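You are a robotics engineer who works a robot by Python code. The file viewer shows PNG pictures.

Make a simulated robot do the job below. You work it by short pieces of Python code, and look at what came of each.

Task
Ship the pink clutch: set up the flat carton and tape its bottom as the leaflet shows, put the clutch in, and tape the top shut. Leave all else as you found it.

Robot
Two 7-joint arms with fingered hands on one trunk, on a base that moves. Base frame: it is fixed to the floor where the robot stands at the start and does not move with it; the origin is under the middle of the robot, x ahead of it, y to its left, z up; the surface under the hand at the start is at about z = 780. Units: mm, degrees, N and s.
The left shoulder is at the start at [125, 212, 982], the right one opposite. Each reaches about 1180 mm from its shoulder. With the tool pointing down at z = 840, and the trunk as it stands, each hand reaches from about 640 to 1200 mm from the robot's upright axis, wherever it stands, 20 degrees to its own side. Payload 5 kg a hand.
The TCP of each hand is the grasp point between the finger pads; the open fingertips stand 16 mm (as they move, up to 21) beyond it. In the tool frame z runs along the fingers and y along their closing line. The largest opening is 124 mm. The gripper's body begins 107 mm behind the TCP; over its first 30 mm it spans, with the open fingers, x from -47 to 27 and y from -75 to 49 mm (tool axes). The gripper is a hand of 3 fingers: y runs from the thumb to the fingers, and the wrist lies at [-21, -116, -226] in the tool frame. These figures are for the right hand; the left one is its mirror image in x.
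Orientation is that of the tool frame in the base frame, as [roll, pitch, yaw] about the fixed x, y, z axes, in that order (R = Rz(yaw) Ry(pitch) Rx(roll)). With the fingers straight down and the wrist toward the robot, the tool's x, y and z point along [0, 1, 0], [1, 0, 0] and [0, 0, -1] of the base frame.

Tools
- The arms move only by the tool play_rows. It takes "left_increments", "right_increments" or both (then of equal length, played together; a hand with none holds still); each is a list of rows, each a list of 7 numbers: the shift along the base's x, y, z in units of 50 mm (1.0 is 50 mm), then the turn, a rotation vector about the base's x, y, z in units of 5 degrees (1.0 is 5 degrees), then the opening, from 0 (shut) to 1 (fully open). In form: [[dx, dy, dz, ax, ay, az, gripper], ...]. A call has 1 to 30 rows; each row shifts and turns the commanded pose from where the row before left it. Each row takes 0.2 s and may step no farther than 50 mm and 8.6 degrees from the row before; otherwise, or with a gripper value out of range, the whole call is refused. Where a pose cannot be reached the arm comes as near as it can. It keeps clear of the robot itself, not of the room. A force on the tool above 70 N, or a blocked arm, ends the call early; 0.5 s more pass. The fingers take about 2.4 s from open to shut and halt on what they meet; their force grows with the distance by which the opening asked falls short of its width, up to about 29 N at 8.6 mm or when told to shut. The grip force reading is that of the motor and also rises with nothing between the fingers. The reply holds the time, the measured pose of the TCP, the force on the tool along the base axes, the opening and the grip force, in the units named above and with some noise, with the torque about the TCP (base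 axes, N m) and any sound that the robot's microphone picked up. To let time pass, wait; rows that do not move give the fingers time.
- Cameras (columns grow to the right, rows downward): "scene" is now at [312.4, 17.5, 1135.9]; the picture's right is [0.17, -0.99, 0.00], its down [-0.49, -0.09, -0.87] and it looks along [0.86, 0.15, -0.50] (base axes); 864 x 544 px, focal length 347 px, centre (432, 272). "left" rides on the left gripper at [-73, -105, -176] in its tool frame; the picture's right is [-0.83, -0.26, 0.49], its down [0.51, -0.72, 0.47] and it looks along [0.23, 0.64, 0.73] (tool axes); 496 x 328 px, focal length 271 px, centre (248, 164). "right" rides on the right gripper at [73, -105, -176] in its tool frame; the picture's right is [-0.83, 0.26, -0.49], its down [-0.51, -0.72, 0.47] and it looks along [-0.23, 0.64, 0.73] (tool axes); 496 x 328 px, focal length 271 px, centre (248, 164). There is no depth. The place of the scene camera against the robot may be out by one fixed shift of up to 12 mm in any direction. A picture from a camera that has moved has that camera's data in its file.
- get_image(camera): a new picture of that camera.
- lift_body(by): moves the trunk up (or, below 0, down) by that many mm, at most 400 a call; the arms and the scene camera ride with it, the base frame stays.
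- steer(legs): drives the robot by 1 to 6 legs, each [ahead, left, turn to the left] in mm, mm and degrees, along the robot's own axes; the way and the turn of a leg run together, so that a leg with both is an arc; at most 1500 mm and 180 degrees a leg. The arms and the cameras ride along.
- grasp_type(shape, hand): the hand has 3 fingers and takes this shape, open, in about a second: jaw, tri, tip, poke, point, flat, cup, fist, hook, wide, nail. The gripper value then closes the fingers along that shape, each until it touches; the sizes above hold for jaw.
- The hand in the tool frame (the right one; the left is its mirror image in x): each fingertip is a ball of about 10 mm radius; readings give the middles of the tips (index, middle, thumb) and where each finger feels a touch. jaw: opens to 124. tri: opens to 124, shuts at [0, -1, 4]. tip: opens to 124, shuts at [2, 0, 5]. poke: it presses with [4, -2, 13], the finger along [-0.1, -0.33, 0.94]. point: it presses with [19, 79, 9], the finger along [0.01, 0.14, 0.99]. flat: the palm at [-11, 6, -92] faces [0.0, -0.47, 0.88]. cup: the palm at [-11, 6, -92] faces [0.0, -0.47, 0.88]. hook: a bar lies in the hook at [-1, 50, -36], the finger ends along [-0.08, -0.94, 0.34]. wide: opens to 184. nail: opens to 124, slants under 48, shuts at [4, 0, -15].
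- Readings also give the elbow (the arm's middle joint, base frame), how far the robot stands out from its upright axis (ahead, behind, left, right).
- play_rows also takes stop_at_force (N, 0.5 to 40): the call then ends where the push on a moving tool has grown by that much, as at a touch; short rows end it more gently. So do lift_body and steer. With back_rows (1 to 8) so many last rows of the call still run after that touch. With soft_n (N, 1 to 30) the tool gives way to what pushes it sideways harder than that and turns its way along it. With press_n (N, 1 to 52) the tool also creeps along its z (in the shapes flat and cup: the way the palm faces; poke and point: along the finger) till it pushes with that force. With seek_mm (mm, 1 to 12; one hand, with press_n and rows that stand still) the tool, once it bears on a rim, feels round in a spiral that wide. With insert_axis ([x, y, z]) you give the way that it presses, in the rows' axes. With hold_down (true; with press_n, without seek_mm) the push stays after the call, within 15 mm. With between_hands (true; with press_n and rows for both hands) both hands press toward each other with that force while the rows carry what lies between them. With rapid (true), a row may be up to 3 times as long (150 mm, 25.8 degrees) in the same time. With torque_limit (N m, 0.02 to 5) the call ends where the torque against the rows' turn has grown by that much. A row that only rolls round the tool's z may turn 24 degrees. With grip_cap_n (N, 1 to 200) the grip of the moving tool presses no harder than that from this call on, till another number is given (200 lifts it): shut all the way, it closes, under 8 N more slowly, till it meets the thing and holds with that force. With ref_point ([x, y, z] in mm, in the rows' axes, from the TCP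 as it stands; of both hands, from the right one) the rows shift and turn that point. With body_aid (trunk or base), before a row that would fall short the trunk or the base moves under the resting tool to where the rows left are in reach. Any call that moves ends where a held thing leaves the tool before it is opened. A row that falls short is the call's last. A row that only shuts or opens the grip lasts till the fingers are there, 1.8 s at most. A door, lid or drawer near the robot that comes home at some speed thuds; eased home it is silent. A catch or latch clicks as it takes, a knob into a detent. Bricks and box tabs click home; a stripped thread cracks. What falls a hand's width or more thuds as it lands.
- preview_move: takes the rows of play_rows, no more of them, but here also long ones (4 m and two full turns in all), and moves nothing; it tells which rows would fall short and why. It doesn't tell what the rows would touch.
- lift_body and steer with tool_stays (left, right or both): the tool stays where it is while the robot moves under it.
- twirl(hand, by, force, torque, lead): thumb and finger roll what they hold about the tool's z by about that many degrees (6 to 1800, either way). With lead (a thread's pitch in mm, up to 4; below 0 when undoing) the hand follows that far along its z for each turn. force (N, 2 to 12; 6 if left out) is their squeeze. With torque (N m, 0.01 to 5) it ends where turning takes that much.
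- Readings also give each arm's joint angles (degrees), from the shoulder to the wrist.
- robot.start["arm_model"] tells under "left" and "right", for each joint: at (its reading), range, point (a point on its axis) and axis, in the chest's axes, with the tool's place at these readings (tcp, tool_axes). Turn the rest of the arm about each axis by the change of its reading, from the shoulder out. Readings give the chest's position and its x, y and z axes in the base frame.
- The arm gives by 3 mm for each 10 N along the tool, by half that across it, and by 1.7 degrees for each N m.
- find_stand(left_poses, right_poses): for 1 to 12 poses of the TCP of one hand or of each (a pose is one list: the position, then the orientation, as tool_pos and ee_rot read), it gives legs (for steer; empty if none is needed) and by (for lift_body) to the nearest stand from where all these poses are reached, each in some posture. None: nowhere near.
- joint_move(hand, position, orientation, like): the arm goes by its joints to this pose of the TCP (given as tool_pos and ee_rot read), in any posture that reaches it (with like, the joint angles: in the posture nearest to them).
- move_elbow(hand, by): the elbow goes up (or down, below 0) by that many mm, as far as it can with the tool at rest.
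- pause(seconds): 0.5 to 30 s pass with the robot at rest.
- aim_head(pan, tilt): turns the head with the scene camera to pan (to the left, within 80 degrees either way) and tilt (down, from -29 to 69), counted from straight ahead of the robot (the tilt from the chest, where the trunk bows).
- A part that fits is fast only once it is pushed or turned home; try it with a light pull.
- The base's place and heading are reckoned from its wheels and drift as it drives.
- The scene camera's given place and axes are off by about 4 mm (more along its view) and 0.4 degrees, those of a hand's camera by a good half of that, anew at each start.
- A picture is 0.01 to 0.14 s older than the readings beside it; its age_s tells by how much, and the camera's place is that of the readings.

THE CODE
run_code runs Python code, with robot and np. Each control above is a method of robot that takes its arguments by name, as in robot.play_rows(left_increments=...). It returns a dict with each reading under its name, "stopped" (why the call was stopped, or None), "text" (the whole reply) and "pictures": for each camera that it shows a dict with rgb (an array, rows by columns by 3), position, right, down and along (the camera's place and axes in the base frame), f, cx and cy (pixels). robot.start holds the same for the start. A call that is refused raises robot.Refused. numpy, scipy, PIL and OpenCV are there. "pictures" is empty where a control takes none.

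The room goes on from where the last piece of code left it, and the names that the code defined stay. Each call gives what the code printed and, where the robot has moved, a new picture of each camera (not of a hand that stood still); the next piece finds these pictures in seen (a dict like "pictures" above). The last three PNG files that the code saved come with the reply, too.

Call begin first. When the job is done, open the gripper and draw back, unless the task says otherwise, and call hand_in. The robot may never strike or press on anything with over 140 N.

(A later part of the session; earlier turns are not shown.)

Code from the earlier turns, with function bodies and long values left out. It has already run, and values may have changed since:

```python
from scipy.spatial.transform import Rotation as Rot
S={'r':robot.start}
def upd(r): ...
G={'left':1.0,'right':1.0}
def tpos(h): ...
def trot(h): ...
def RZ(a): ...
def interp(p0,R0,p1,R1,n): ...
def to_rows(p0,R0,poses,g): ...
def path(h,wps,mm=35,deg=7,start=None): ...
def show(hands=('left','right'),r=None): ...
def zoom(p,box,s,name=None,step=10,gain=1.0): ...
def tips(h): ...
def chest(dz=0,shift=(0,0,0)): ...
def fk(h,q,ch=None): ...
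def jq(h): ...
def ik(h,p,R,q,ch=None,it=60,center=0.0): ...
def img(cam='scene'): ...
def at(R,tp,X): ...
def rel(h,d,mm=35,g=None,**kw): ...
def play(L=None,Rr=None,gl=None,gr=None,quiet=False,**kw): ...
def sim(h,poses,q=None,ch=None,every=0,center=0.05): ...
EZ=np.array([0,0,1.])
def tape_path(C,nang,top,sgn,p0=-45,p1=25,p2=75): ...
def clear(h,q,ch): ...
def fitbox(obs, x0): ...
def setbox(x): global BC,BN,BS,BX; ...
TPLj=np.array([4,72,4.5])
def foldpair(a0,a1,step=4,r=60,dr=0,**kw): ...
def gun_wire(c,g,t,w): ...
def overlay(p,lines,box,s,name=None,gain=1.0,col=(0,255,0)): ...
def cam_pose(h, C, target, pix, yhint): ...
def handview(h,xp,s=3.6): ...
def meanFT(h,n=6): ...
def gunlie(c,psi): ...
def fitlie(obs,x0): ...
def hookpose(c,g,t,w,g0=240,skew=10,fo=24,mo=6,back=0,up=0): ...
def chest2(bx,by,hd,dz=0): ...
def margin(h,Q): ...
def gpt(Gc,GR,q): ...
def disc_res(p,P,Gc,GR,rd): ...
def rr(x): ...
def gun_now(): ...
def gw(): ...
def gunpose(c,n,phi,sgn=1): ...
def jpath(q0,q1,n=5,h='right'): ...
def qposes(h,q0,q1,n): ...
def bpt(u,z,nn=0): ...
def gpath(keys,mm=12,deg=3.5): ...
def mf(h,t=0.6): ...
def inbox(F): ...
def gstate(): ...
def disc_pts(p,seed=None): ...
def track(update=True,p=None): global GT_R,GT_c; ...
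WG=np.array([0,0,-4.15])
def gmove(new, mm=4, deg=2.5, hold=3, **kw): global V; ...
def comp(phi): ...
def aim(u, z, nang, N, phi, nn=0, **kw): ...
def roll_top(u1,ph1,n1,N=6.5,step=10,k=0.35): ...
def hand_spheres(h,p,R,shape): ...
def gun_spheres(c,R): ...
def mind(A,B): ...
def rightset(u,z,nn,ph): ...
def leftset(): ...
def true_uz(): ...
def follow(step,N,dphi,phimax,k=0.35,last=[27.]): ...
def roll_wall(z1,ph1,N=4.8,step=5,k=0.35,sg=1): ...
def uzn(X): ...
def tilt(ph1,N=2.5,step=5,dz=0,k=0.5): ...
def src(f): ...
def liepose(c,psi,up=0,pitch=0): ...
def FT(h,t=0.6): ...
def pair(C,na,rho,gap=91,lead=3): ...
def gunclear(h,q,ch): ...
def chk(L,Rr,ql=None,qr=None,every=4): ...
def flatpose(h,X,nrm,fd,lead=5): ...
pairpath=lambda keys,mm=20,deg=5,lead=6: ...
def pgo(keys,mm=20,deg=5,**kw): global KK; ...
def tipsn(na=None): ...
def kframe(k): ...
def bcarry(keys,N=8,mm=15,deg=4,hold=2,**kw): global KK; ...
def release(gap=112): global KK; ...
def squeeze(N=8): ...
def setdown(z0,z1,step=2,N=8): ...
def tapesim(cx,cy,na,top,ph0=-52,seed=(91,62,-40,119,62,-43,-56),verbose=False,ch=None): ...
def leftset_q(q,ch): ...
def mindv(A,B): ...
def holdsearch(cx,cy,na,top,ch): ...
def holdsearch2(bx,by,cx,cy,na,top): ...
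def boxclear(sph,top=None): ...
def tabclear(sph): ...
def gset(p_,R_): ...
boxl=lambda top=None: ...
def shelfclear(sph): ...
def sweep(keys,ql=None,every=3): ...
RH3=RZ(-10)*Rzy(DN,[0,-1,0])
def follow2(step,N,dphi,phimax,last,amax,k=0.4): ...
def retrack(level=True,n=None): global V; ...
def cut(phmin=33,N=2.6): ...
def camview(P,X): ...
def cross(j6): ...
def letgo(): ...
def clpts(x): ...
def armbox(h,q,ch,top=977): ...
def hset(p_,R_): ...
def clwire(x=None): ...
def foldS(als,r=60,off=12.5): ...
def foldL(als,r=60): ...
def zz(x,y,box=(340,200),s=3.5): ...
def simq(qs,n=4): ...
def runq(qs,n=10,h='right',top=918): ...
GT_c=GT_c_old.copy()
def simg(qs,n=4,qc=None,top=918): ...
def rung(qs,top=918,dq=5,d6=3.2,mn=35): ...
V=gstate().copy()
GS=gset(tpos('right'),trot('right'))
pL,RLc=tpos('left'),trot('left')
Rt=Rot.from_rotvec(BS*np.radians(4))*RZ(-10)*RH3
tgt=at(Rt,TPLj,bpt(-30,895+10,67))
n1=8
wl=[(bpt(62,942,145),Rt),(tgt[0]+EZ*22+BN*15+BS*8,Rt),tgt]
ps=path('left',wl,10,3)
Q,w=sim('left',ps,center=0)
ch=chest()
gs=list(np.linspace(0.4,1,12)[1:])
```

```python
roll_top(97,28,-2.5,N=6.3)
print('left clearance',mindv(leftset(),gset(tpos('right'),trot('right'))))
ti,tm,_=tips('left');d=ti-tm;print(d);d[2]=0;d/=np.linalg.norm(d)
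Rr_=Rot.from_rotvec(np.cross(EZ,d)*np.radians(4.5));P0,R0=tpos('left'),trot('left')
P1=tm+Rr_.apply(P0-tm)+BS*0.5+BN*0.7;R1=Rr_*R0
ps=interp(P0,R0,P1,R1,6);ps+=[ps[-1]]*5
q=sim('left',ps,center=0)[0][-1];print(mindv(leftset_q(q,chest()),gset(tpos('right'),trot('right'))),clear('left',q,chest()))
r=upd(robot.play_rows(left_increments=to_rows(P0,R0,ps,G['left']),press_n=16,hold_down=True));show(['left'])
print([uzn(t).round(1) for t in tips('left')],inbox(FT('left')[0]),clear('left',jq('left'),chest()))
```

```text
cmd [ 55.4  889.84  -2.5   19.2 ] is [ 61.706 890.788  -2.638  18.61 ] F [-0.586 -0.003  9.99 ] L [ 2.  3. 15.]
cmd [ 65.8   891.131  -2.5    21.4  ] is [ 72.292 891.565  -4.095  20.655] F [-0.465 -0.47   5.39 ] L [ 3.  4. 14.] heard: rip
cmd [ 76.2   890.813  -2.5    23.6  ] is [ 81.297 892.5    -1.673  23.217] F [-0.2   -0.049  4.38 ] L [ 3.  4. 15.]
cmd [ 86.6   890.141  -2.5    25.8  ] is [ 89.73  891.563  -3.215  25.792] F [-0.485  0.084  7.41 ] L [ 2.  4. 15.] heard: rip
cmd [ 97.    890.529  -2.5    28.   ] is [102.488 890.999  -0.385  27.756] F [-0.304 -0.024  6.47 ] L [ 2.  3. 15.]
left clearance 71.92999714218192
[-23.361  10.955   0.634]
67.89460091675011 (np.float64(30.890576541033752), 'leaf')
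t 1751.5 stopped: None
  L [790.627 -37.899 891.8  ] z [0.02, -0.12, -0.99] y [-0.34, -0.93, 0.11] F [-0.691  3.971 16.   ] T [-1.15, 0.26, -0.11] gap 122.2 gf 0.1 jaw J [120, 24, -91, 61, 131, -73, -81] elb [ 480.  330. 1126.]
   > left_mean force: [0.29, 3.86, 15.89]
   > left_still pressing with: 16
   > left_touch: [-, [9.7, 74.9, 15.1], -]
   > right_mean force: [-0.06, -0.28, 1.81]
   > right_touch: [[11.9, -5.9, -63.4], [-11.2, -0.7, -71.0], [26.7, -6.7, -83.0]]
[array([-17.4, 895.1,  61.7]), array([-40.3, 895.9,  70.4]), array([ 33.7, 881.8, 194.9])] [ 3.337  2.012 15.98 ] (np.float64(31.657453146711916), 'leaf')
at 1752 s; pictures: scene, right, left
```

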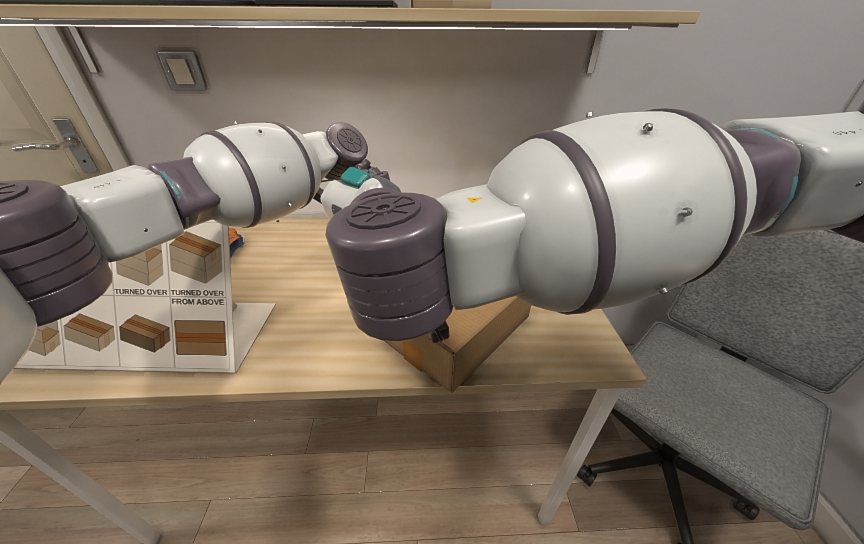

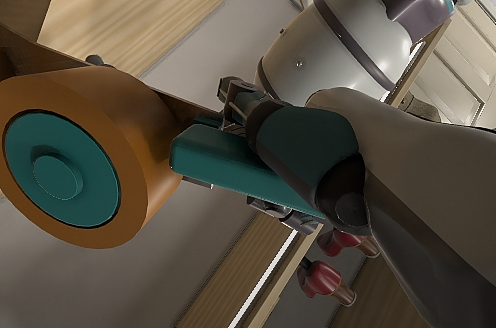

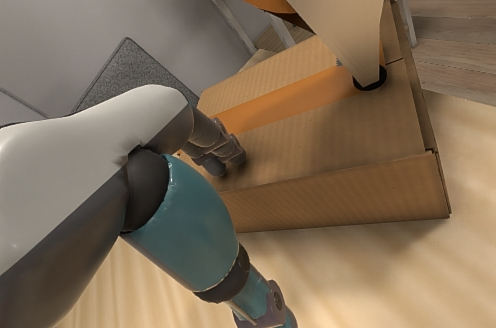

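```python
F=gmove(V.copy())
roll_top(115,33,-2.5,N=5,step=6)
lst=[0.]
for i in range(18):
    na=follow2(2.3,3.6,4,76,lst,90);print('   na',round(na))
    if na>84 and V[3]>=70: break
    if 'snap' in S['r']['text']: break
track(update=False)
pl=img('left');zoom(pl,(250,0,496,230),4,'a.png',20);None
```

```text
cmd [ 97.    890.529  -2.5    28.   ] is [102.535 891.099  -0.473  27.756] F [-0.012  0.129  5.87 ] L [ 3.  1. 16.]
cmd [103.    890.834  -2.5    29.667] is [108.067 890.444  -0.83   29.464] F [-0.399 -0.187  6.17 ] L [ 3.  2. 16.]
cmd [109.    891.243  -2.5    31.333] is [112.437 891.192  -1.607  31.206] F [-0.302  0.101  4.83 ] L [ 3.  1. 15.] heard: rip
cmd [115.    891.184  -2.5    33.   ] is [118.253 892.708  -1.634  32.907] F [-0.415 -0.048  3.96 ] L [ 3.  1. 16.]
cmd [117.304 891.126  -2.5    37.   ] is [120.197 891.932  -2.371  36.872] F [0.594 0.03  5.94 ] L [ 3.  1. 17.]
   na 0
cmd [119.771 891.446  -2.5    41.   ] is [122.42  892.866  -1.988  40.993] F [-0.315 -0.131  4.66 ] L [ 3.  1. 16.]
   na 10
cmd [122.111 891.467  -2.5    45.   ] is [124.049 893.188  -2.179  45.003] F [0.811 0.607 5.3  ] L [ 2.  2. 16.]
   na 5
cmd [124.516 891.409  -2.5    49.   ] is [131.66  890.42   -2.441  48.155] F [ 1.568 -0.125  3.49 ] L [ 3.  2. 17.]
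   na 13
cmd [126.437 890.142  -2.5    53.   ] is [134.083 889.369  -1.127  52.106] F [3.468 0.364 5.44 ] L [ 2.  1. 16.]
   na 30
cmd [128.915 889.47   -2.5    57.   ] is [133.719 888.646  -2.372  56.331] F [3.325 0.142 6.02 ] L [ 1.  1. 16.]
   na 36
cmd [131.537 889.101  -2.5    61.   ] is [137.258 881.638  -1.042  59.479] F [ 3.193 -0.165  1.02 ] L [ 2.  2. 18.] heard: rip
   na 32
cmd [131.655 886.802  -2.5    65.   ] is [139.722 881.135  -2.434  63.741] F [ 1.284 -0.015  0.06 ] L [ 2.  0. 16.]
   na 79
cmd [130.729 884.502  -2.5    69.   ] is [139.711 878.701  -1.133  67.551] F [1.828 0.09  0.32 ] L [ 1.  0. 15.]
   na 90
cmd [130.031 882.202  -2.5    73.   ] is [137.683 875.877  -1.299  71.226] F [3.624 0.197 0.59 ] L [ 2.  1. 17.]
   na 90
track: roller moved (g,t,n) [-0.426 -5.489  1.519] rot [2.137 0.417 1.284] rms 1.29
at 1771 s; pictures: scene, right, a.png
```

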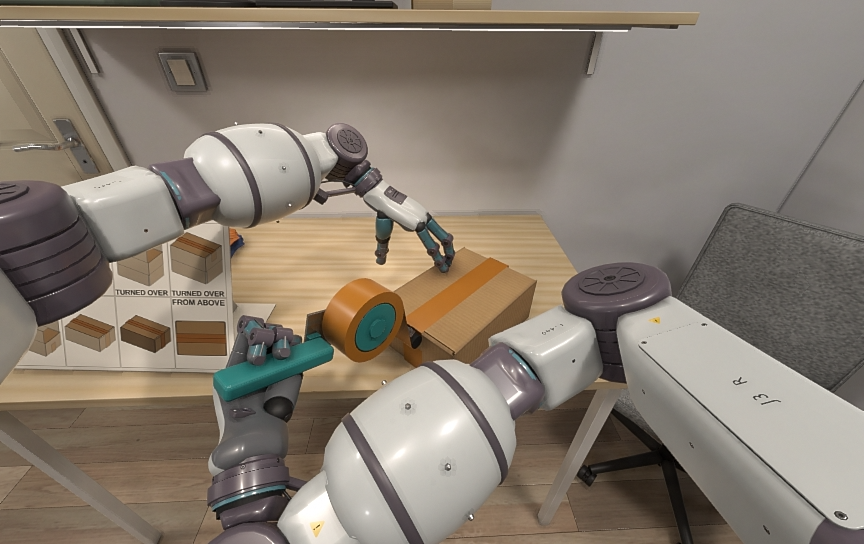

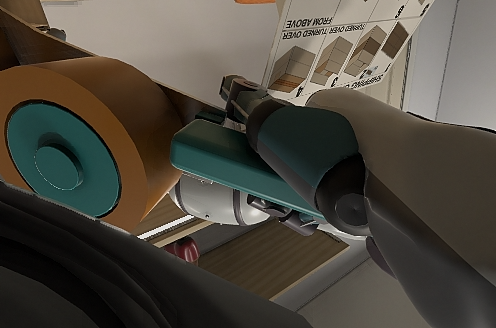

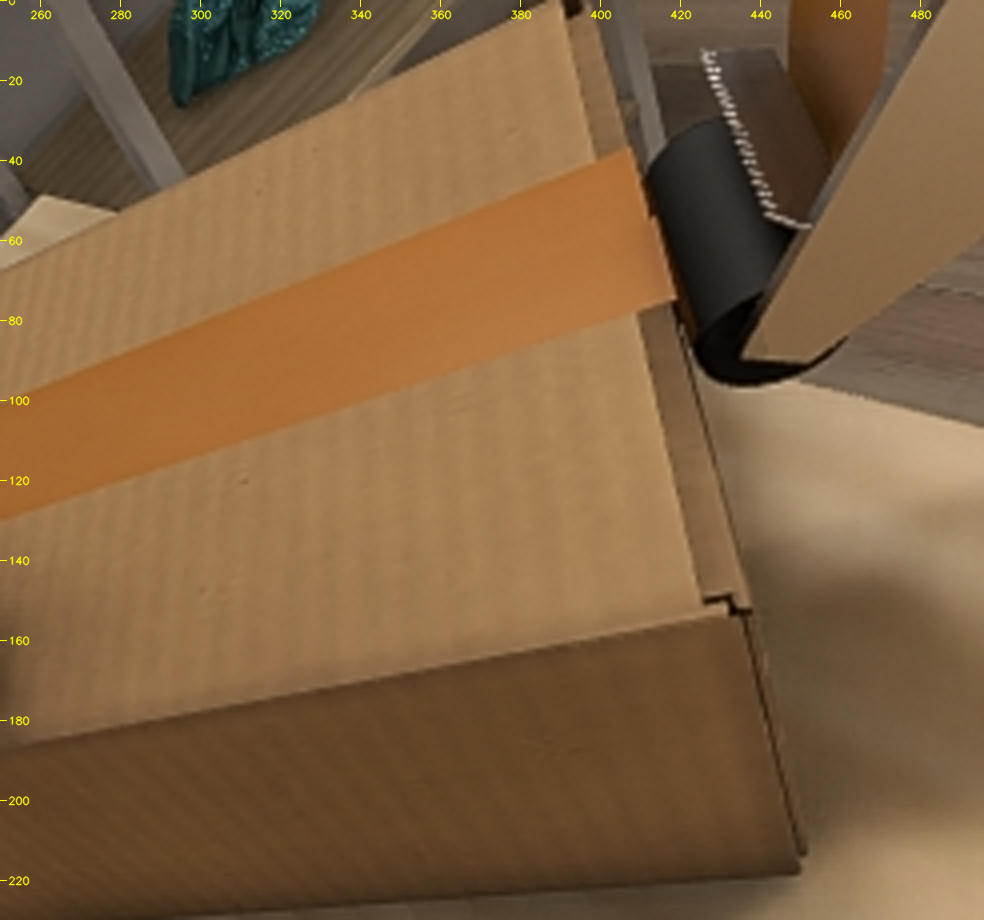

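```python
print(jq('right'),clear('right',jq('right'),chest()))
roll_wall(831,75,N=4.6,k=0.45)
print(jq('right'),clear('right',jq('right'),chest()))
pl=img('left');zoom(pl,(250,0,496,230),4,'a.png',20)
pS=img('scene');zoom(pS,(340,250,500,400),6,'b.png',20);None
```

```text
[ 107.3    8.4 -109.5  127.3  -43.2 -108.7  -45.7] (np.float64(182.8230015999073), 'table')
cmd [129.592 877.081  -2.5    73.2  ] is [138.585 869.67   -0.971  71.047] F [3.583 0.232 0.55 ] L [ 2.  1. 16.]
cmd [129.134 871.961  -2.5    73.4  ] is [137.719 864.407  -0.77   71.274] F [5.6   0.218 0.37 ] L [ 1. -0. 16.] heard: rip
cmd [129.584 866.841  -2.5    73.6  ] is [138.047 858.825  -2.507  71.551] F [ 4.039 -0.206  0.22 ] L [ 2. -0. 16.]
cmd [129.332 861.721  -2.5    73.8  ] is [137.46  855.246  -1.59   71.666] F [4.554 0.448 0.05 ] L [ 0. -0. 16.]
cmd [129.311 856.601  -2.5    74.   ] is [137.399 850.661  -1.074  71.926] F [ 3.612 -0.125  0.62 ] L [ 1. -1. 17.] heard: rip
cmd [128.866 851.481  -2.5    74.2  ] is [137.348 843.64   -2.107  72.285] F [5.72  0.055 0.85 ] L [-0. -1. 16.]
cmd [129.37 846.36  -2.5   74.4 ] is [137.463 838.32   -1.866  72.252] F [ 5.423 -0.089  0.88 ] L [ 0. -1. 17.] heard: snap, rip
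cmd [129.741 841.24   -2.5    74.6  ] is [137.877 832.989  -2.418  72.659] F [3.717 0.02  0.48 ] L [ 1. -0. 15.]
cmd [129.343 836.12   -2.5    74.8  ] is [136.939 826.385  -1.855  72.725] F [ 4.741  0.027 -0.22 ] L [ 1. -1. 16.]
cmd [129.407 831.     -2.5    75.   ] is [138.207 823.191  -1.811  72.806] F [ 4.489 -0.376  0.33 ] L [ 2.  0. 16.] heard: rip
[  90.5   12.5 -103.2  123.1  -56.9  -96.3  -52.6] (np.float64(115.54642998679708), 'table')
at 1784 s; pictures: scene, right, a.png, b.png
```

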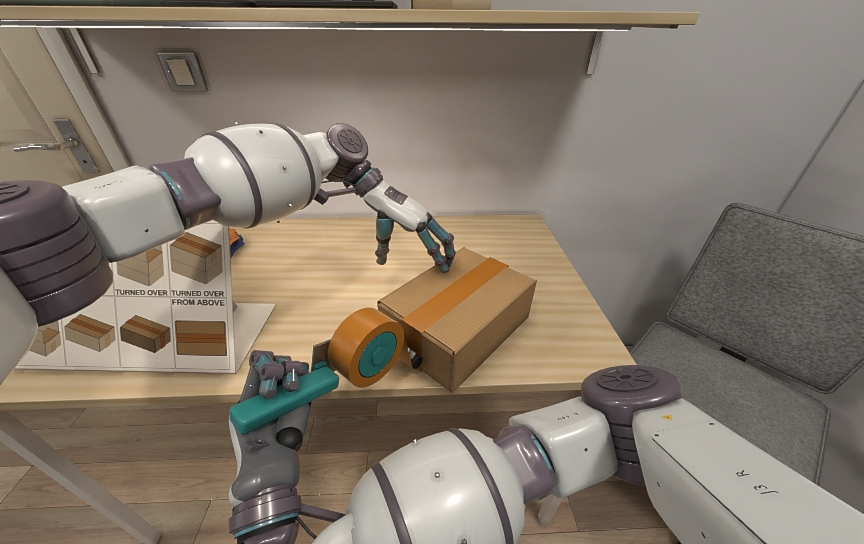

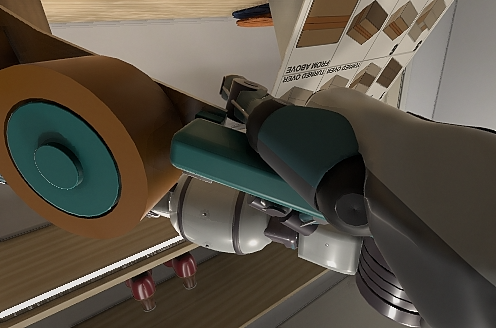

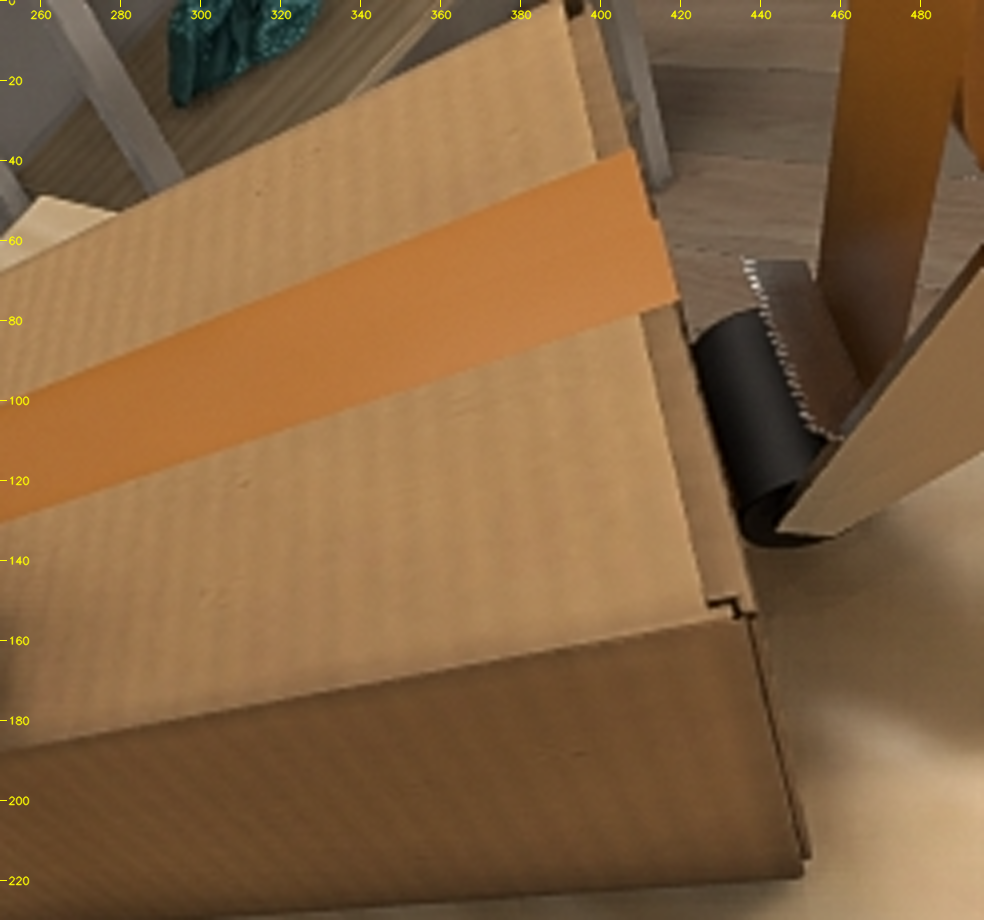

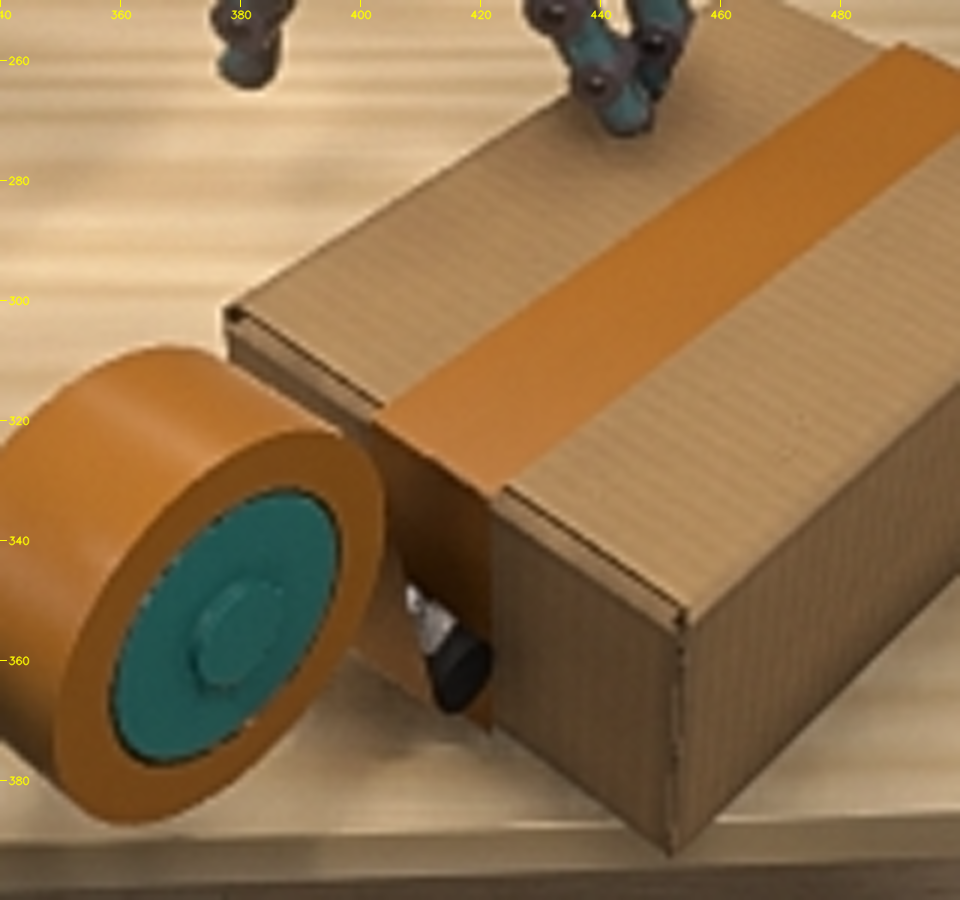

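```python
tilt(50,N=3.0)
ok=cut(phmin=35)
print(ok,jq('right'))
pl=img('left');zoom(pl,(250,0,496,230),4,'a.png',20)
pS=img('scene');zoom(pS,(340,250,500,400),6,'b.png',20);None
```

```text
cmd [130.151 831.     -2.5    70.   ] is [137.822 826.86    1.219  68.688] F [2.362 0.19  0.15 ] L [ 2.  0. 16.] heard: rip
cmd [129.833 831.     -2.5    65.   ] is [137.617 824.921  -0.793  63.433] F [ 2.433  0.035 -0.09 ] L [ 1. -0. 16.]
cmd [129.549 831.     -2.5    60.   ] is [136.934 827.461  -0.436  58.627] F [ 2.059 -0.071  0.19 ] L [ 2.  0. 16.]
cmd [129.078 831.     -2.5    55.   ] is [137.375 827.898   0.709  53.538] F [2.039 0.031 0.25 ] L [ 1.  0. 16.]
cmd [128.598 831.     -2.5    50.   ] is [136.293 829.305  -0.569  48.807] F [ 1.617  0.318 -0.05 ] L [ 1.  1. 17.]
cmd [128.205 831.     -2.5    48.   ] is [136.615 828.709   0.687  46.536] F [ 1.072  0.066 -0.21 ] L [ 1. -0. 15.]
cmd [127.594 831.     -2.5    46.   ] is [136.336 829.528  -0.104  44.458] F [ 1.926  0.096 -0.16 ] L [ 1. -0. 16.]
cmd [127.324 831.     -2.5    44.   ] is [137.178 829.299   1.594  42.339] F [2.764 0.006 0.33 ] L [ 1.  0. 16.] heard: snap
True [ 90.   18.  -79.1 133.  -29.5 -95.  -42.6]
at 1795 s; pictures: scene, right, a.png, b.png
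```

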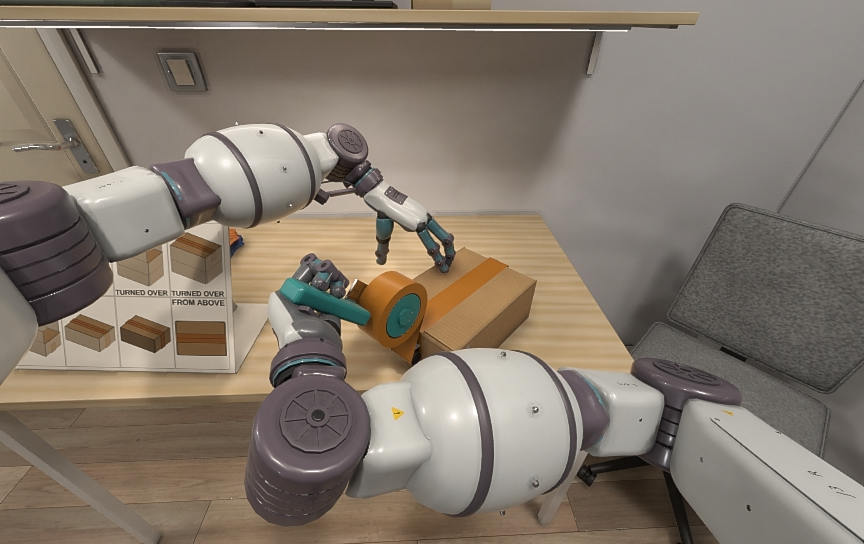

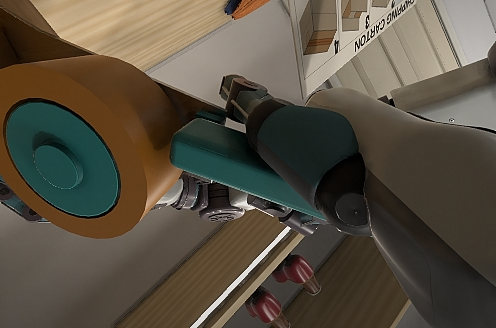

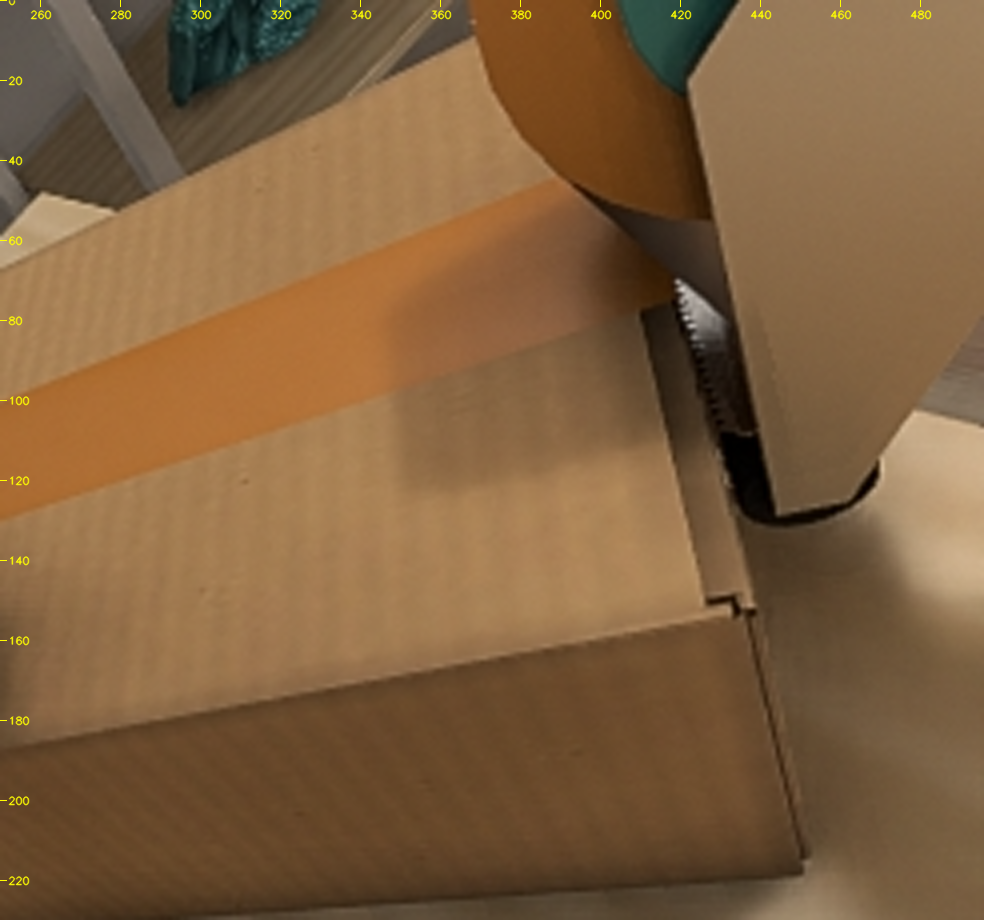

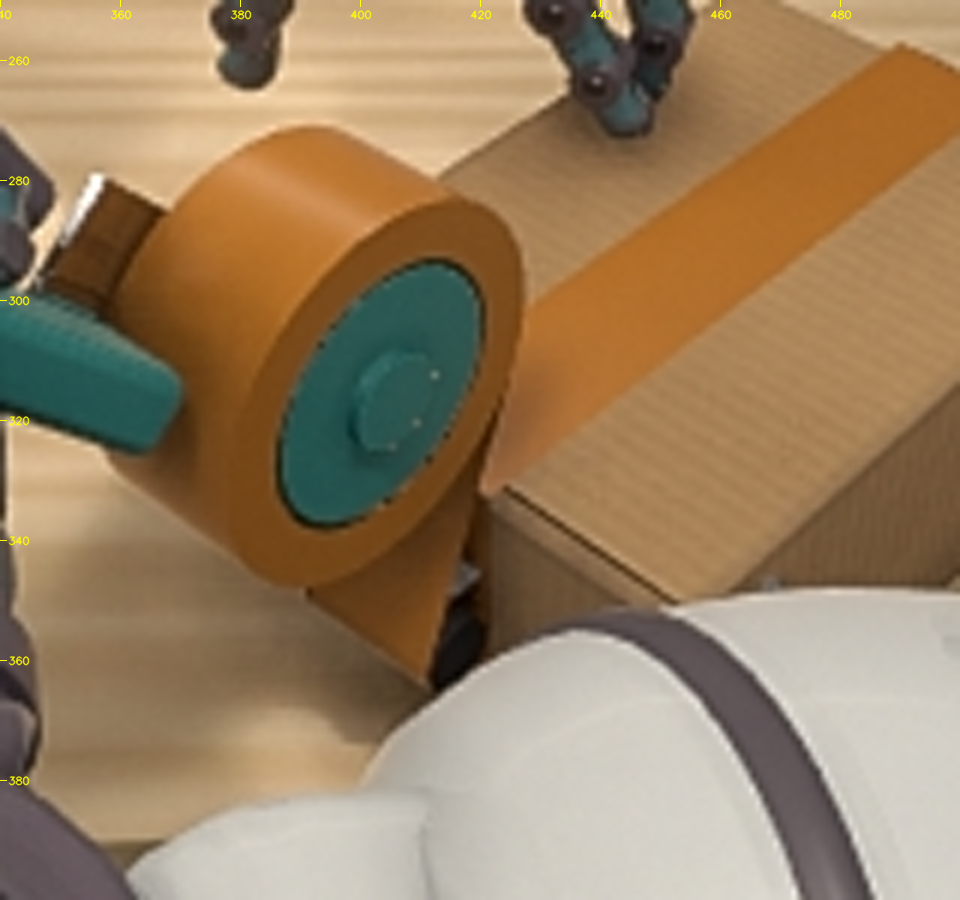

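```python
gmove([V[0]+5,V[1],V[2],V[3]],mm=2);gmove([V[0]+10,V[1],V[2],V[3]],mm=3);F=gmove([V[0]+14,V[1]+4,V[2],V[3]],mm=4)
if np.linalg.norm(F)<1.5:
    V=gstate().copy()
    keys=[tuple(V),(170,915,-40,38),(160,975,-90,23),(60,990,-160,8),(0,990,-180,0)]
    _=sweep(keys,None,every=4)
```

```text
cmd [132.324 831.     -2.5    44.   ] is [138.443 831.76    1.583  43.241] F [ 1.09  -0.377 -0.3  ] L [ 2. -0. 17.]
cmd [142.324 831.     -2.5    44.   ] is [147.504 830.154  -0.287  43.671] F [-0.156  0.212  0.27 ] L [ 2.  0. 16.]
cmd [156.324 835.     -2.5    44.   ] is [159.373 835.354   1.201  43.671] F [-0.013 -0.018  0.   ] L [ 0.  1. 16.]
[161. 851.  -7.] 43 [82, 13, -72, 135, -33, -94, -54] arm 121 table shelf 403 box 13 tab 56 left 87
[170. 915. -40.] 38 [80, 7, -60, 141, -27, -99, -65] arm 120 table shelf 378 box 33 tab 120 left 113
[160. 975. -90.] 23 [83, 1, -36, 144, -7, -110, -69] arm 111 table shelf 351 box 79 tab 181 left 161
[ 103.  984. -130.] 14 [84, 10, -19, 143, 12, -110, -65] arm 115 table shelf 315 box 86 tab 189 left 192
[  45.  990. -165.] 6 [84, 23, -10, 137, 32, -103, -57] arm 148 table shelf 273 box 105 tab 195 left 213
[  -0.  990. -180.] 0 [83, 33, -7, 129, 42, -94, -54] arm 195 table shelf 235 box 113 tab 195 left 222
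worst 0.5613303376710878
at 1799 s; pictures: scene, right
```

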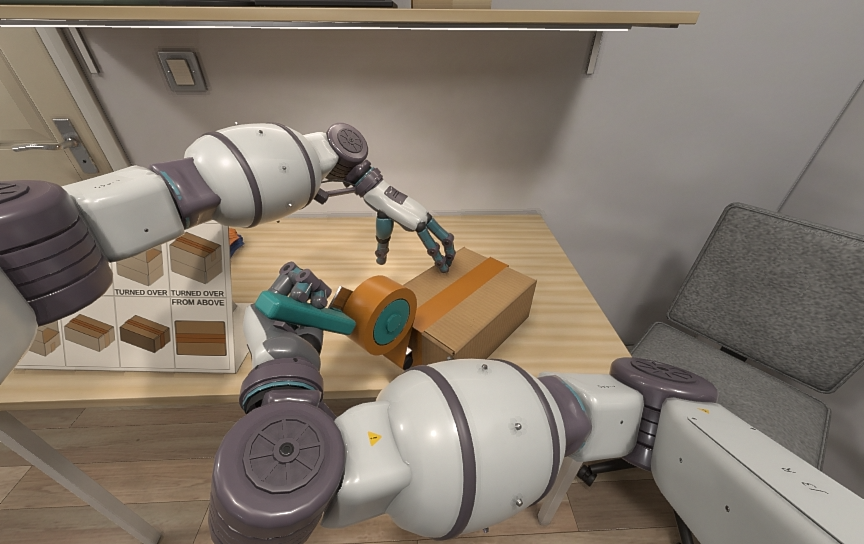

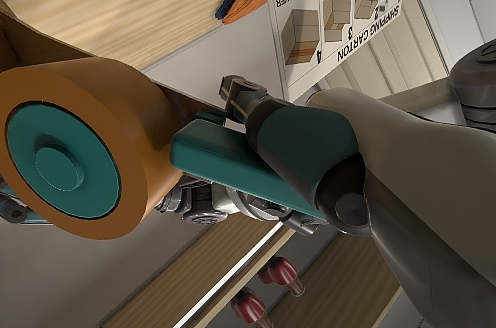

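```python
keys=[tuple(V),(166,915,-15,38),(130,962,-45,22),(40,985,-125,7),(-10,990,-170,0)]
ps=sweep(keys,None,every=3)
play(Rr=gpath(keys,12,3.5));V=np.array(keys[-1],float)
pS=img('scene');zoom(pS,(350,230,560,400),4.6,'b.png',20);None
```

```text
[161. 851.  -2.] 43 [83, 12, -72, 134, -33, -94, -53] arm 120 table shelf 400 box 13 tab 56 left 83
[165. 899. -12.] 39 [82, 8, -63, 137, -27, -96, -61] arm 117 table shelf 371 box 20 tab 104 left 84
[148. 938. -30.] 30 [82, 6, -47, 138, -15, -99, -65] arm 114 table shelf 336 box 41 tab 144 left 99
[117. 965. -56.] 20 [84, 8, -32, 138, 1, -102, -64] arm 113 table shelf 295 box 65 tab 170 left 133
[ 79. 975. -91.] 13 [85, 14, -23, 137, 14, -102, -61] arm 122 table shelf 270 box 75 tab 180 left 148
[  40.  985. -125.] 7 [85, 23, -15, 133, 28, -99, -56] arm 146 table shelf 246 box 87 tab 190 left 173
[   2.  989. -159.] 2 [85, 32, -11, 129, 40, -93, -53] arm 189 table shelf 227 box 101 tab 194 left 201
[ -10.  990. -170.] 0 [84, 35, -10, 127, 43, -91, -52] arm 208 table shelf 221 box 108 tab 195 left 212
worst 2.2624019216114023e-05
t 1805.9 stopped: None
  R [ 678.368 -307.919 1211.1  ] z [0.84, -0.36, -0.4] y [0.39, 0.92, -0.01] F [ 0.646 -0.744 -2.8  ] T [-0.06, -0.24, -0.03] gap 1.6 gf 28.9 hook J [84, 35, -9, 128, 43, -92, -52] elb [ 350. -527.  936.]
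   > left_still pressing with: 16
   > left_touch: [-, [9.6, 74.3, 15.0], -]
   > right_touch: [[12.2, -5.5, -65.0], [-11.2, -2.5, -72.2], [30.4, -3.0, -81.0]]
at 1806 s; pictures: scene, right, b.png
```

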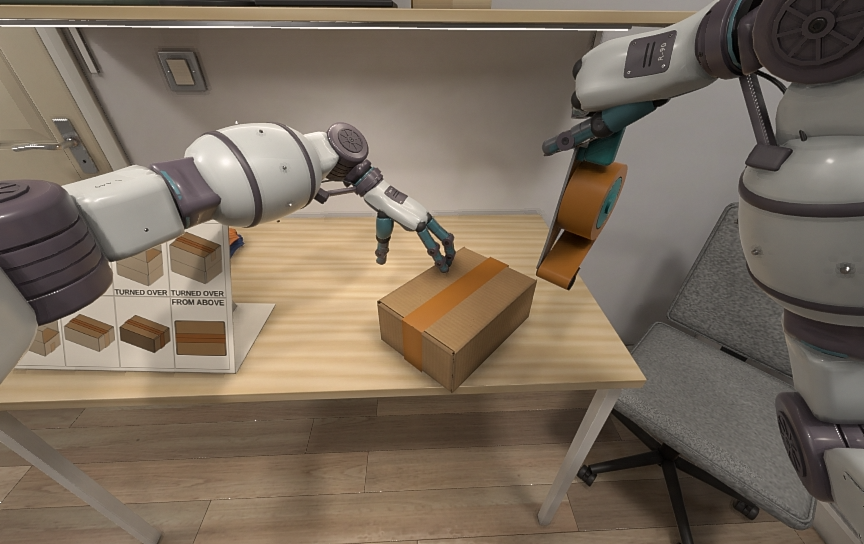

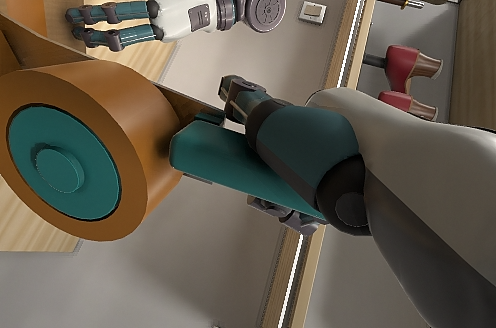

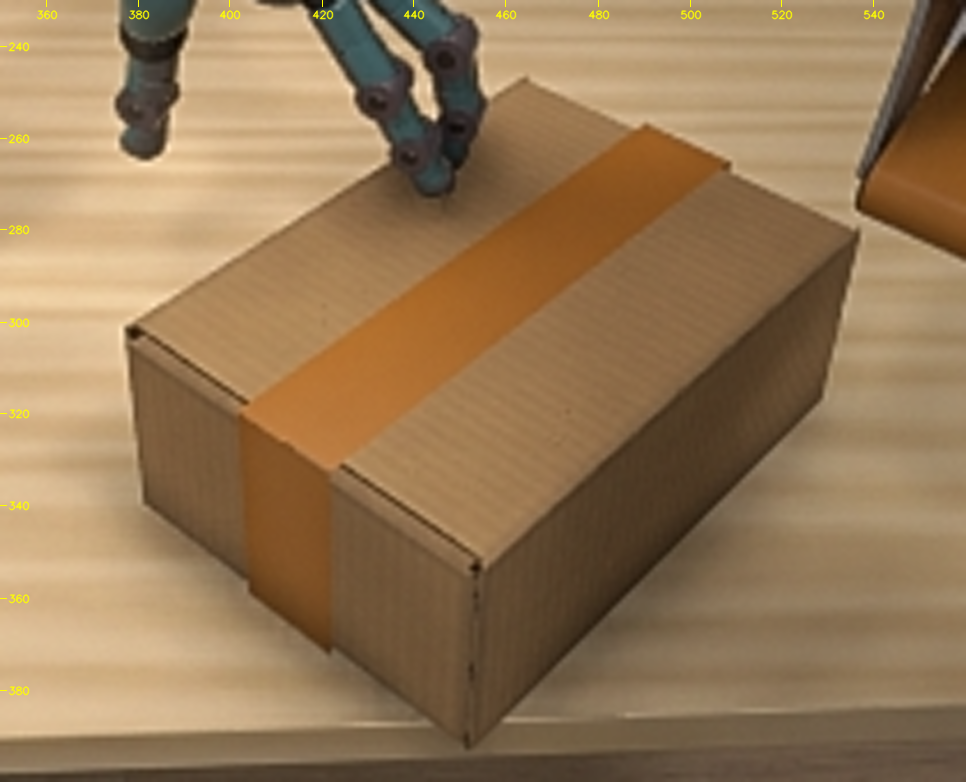

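```python
rel('left',[0,0,55],mm=8)
r=upd(robot.move_elbow(hand='left',by=20))
ch=chest();GS=gset(tpos('right'),trot('right'))
cp=np.array([-73,-105,-176.]);cr=np.array([-0.83,-0.26,0.49]);cd=np.array([0.51,-0.72,0.47]);ca=np.array([0.23,0.64,0.73])
W=bpt(-132,835,0);rng=np.random.default_rng(0);out=[]
q0=jq('left')
for i in range(4000):
    R_=Rot.from_rotvec(np.r_[rng.uniform(-35,35,2),0]*np.pi/180)*RZ(rng.uniform(-70,10))*RH3
    uu,vv=rng.uniform(300,440),rng.uniform(50,280);dist=rng.uniform(220,380)
    d=ca+cr*(uu-248)/271+cd*(vv-164)/271;d=R_.apply(d/np.linalg.norm(d))
    ang=np.degrees(np.arccos(d@BS))
    if ang>58: continue
    C=W-d*dist;P=C-R_.apply(cp)
    hs=hand_spheres('left',P,R_,'jaw')
    if min(boxclear(hs,886),tabclear(hs))<35 or shelfclear(hs)<60: continue
    q,e1,e2,pts=ik('left',P,R_,q0,ch,it=30)
    if e1>1 or q[3]<22: continue
    LS=leftset_q(q,ch);cl=clear('left',q,ch)[0]
    if cl<45 or mindv(LS,GS)<50 or boxclear(LS,886)<35: continue
    out.append((ang,np.abs(q-q0).max(),P,R_,q,uu,vv,dist,cl,mindv(LS,GS)))
print(len(out))
out.sort(key=lambda o:o[0]+0.3*o[1])
for o in out[:8]: print(round(o[0]),round(o[1]),o[2].round(),uzn(o[2]).round(),o[3].as_matrix()[:,2].round(2),o[4].round(),[round(v) for v in o[5:]])
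```

```text
t 1807.8 stopped: None
  L [791.884 -38.247 938.9  ] z [0.02, -0.08, -1.0] y [-0.34, -0.94, 0.07] F [-0.183  0.258  0.   ] T [0.02, -0.01, -0.03] gap 121.7 gf 0.0 jaw J [124, 24, -92, 62, 131, -75, -78] elb [ 478.  327. 1160.]
   > right_touch: [[11.8, -5.8, -63.7], [-12.1, -2.4, -71.5], [30.0, -2.8, -81.4]]
0
at 1809 s; pictures: scene, left
```

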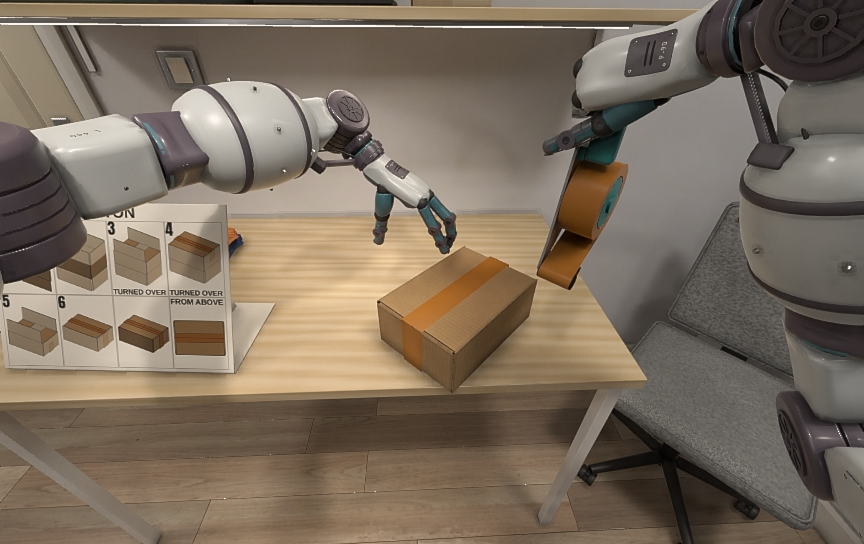

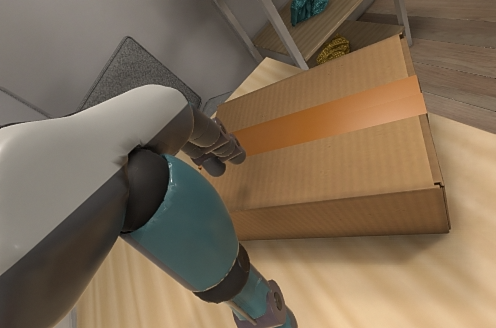

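```python
r=upd(robot.move_elbow(hand='right',by=110));print(jq('right').round())
ch=chest();LS=leftset()
cp=np.array([73,-105,-176.]);cr=np.array([-0.83,0.26,-0.49]);cd=np.array([-0.51,-0.72,0.47]);ca=np.array([-0.23,0.64,0.73])
out=[];q0=jq('right')
for i in range(6000):
    yaw=rng.uniform(-10,75);ph=rng.uniform(-55,10);tl=rng.uniform(-25,25)
    n_=RZ(yaw).apply(BN);s_=np.cross(EZ,n_);R_=Rot.from_rotvec(s_*np.radians(tl))*gunpose([0,0,0],n_,ph)[1]
    uu,vv=rng.uniform(100,260),rng.uniform(28,45);dist=rng.uniform(260,460)
    d=ca+cr*(uu-248)/271+cd*(vv-164)/271;d=R_.apply(d/np.linalg.norm(d))
    ang=np.degrees(np.arccos(d@BS))
    if ang>55: continue
    C=W-d*dist;P=C-R_.apply(cp)
    hs=gset(P,R_)
    if min(boxclear(hs,886),tabclear(hs))<35 or shelfclear(hs)<60: continue
    q,e1,e2,pts=ik('right',P,R_,q0,ch,it=30)
    if e1>1 or q[3]<25 or q[5]>-25: continue
    cl=clear('right',q,ch)[0]
    if cl<60: continue
    out.append((ang,np.abs(q-q0).max(),P,R_,q,uu,vv,dist,cl,yaw,ph,tl))
print(len(out))
out.sort(key=lambda o:o[0]+0.2*o[1]+0.1*o[7])
for o in out[:8]: print(round(o[0]),round(o[1]),o[2].round(),uzn(o[2]+o[3].apply(GT_c)).round(),o[4].round(),[round(v) for v in o[5:]],fk('right',o[4])[3][5].round())
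```

```text
[ 95.  56. -30. 128.  51. -74. -36.]
43
51 96 [ 964. -372.  983.] [-240.  841. -140.] [ 112.   28.  -41.   31.   99.  -85. -120.] [125, 32, 382, 66, 41, -28, 5] [ 883. -533. 1162.]
52 90 [ 947. -376.  962.] [-239.  834. -172.] [ 110.   30.  -43.   37.   96.  -86. -116.] [165, 44, 378, 67, 42, -31, 11] [ 877. -517. 1162.]
53 99 [ 940. -403.  911.] [-164.  858. -150.] [110.  27. -41.  28.  91. -84. -93.] [123, 45, 356, 110, 23, -51, 10] [ 885. -539. 1118.]
49 97 [ 952. -418.  940.] [-329.  819. -226.] [ 114.   28.  -49.   31.   89.  -90. -131.] [253, 33, 407, 63, 50, -27, 25] [ 888. -518. 1164.]
45 123 [ 910. -332. 1080.] [-297.  849.  -60.] [ 108.   31.  -33.   37.  119.  -99. -160.] [100, 28, 399, 76, 74, 9, -1] [ 860. -567. 1165.]
49 96 [ 957. -397. 1003.] [-285.  836. -158.] [ 112.   30.  -39.   31.  102.  -88. -131.] [148, 33, 415, 70, 47, -20, 4] [ 870. -569. 1170.]
43 122 [ 941. -427.  967.] [-393.  756. -153.] [ 103.   37.  -37.   41.  108.  -86. -159.] [248, 44, 429, 151, 58, 2, 11] [ 833. -609. 1107.]
48 101 [ 953. -432.  961.] [-355.  797. -206.] [ 109.   33.  -43.   38.   96.  -86. -138.] [244, 28, 426, 85, 50, -16, 18] [ 859. -566. 1155.]
at 1810 s; pictures: scene
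```

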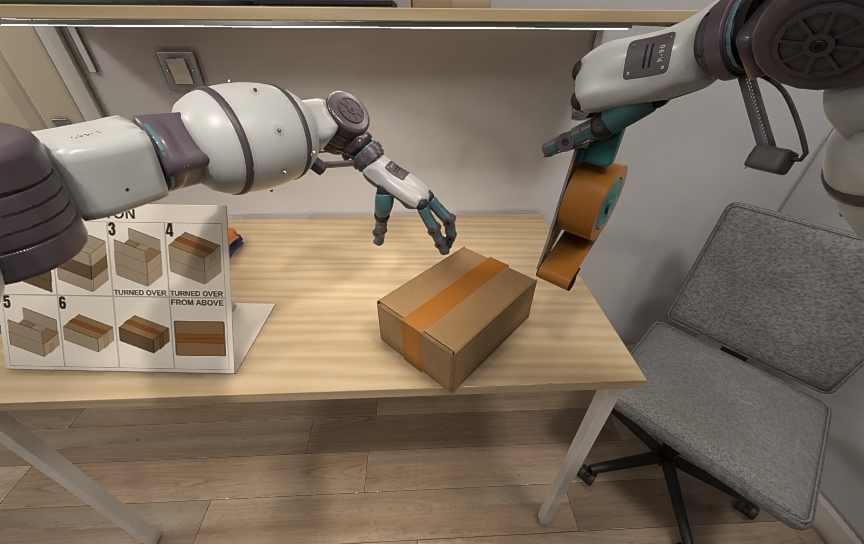

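```python
o=out[1];PV,RV=o[2],o[3]
mid=gunpose(bpt(-140,915,-185),RZ(18).apply(BN),-24)
ps=path('right',[mid,(PV,RV)],14,3.5)
Q,w=sim('right',ps);print(w)
vals=[(round(boxclear(gset(*x),886)),round(tabclear(gset(*x))),round(shelfclear(gset(*x))),round(clear('right',q,ch)[0])) for x,q in zip(ps,Q)]
print(np.min(vals,0),vals[::4],Q[-1].round())
if np.min(vals)>30 and w<1:
    play(Rr=ps+[ps[-1]]*2)
    pr=img('right');zoom(pr,(60,0,280,130),4.5,'a.png',20,gain=1.3)
    overlay(pr,[[bpt(-132,z_,-30),bpt(-132,z_,-45)] for z_ in (780,800,820,840,860,880)]+[[bpt(-132,780,n_),bpt(-132,883,n_)] for n_ in(-91,91)],(60,0,280,130),4.5,'b.png',gain=1.3)
```

```text
0.00013331496037861958
[67 36 67 64] [(105, 191, 214, 366), (90, 171, 189, 315), (79, 152, 172, 261), (72, 135, 159, 206), (70, 120, 146, 154), (70, 90, 109, 105), (83, 62, 74, 71), (104, 36, 70, 67)] [ 110.   30.  -42.   37.   95.  -87. -116.]
t 1817.8 stopped: None
  R [ 944.346 -374.462  960.1  ] z [0.53, 0.15, -0.83] y [-0.28, 0.96, -0.0] F [-0.096 -0.029 -4.4  ] T [0.11, -0.34, -0.01] gap 1.6 gf 28.9 hook J [108, 29, -38, 39, 92, -87, -115] elb [ 442. -467. 1065.]
   > left_mean force: [-0.17, 0.17, -0.18]
   > right_mean force: [0.29, -1.02, -4.1]
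   > right_touch: [[12.1, -6.0, -64.4], [-12.3, -2.5, -73.1], [28.0, -4.5, -81.1]]
at 1818 s; pictures: scene, right, a.png, b.png
```

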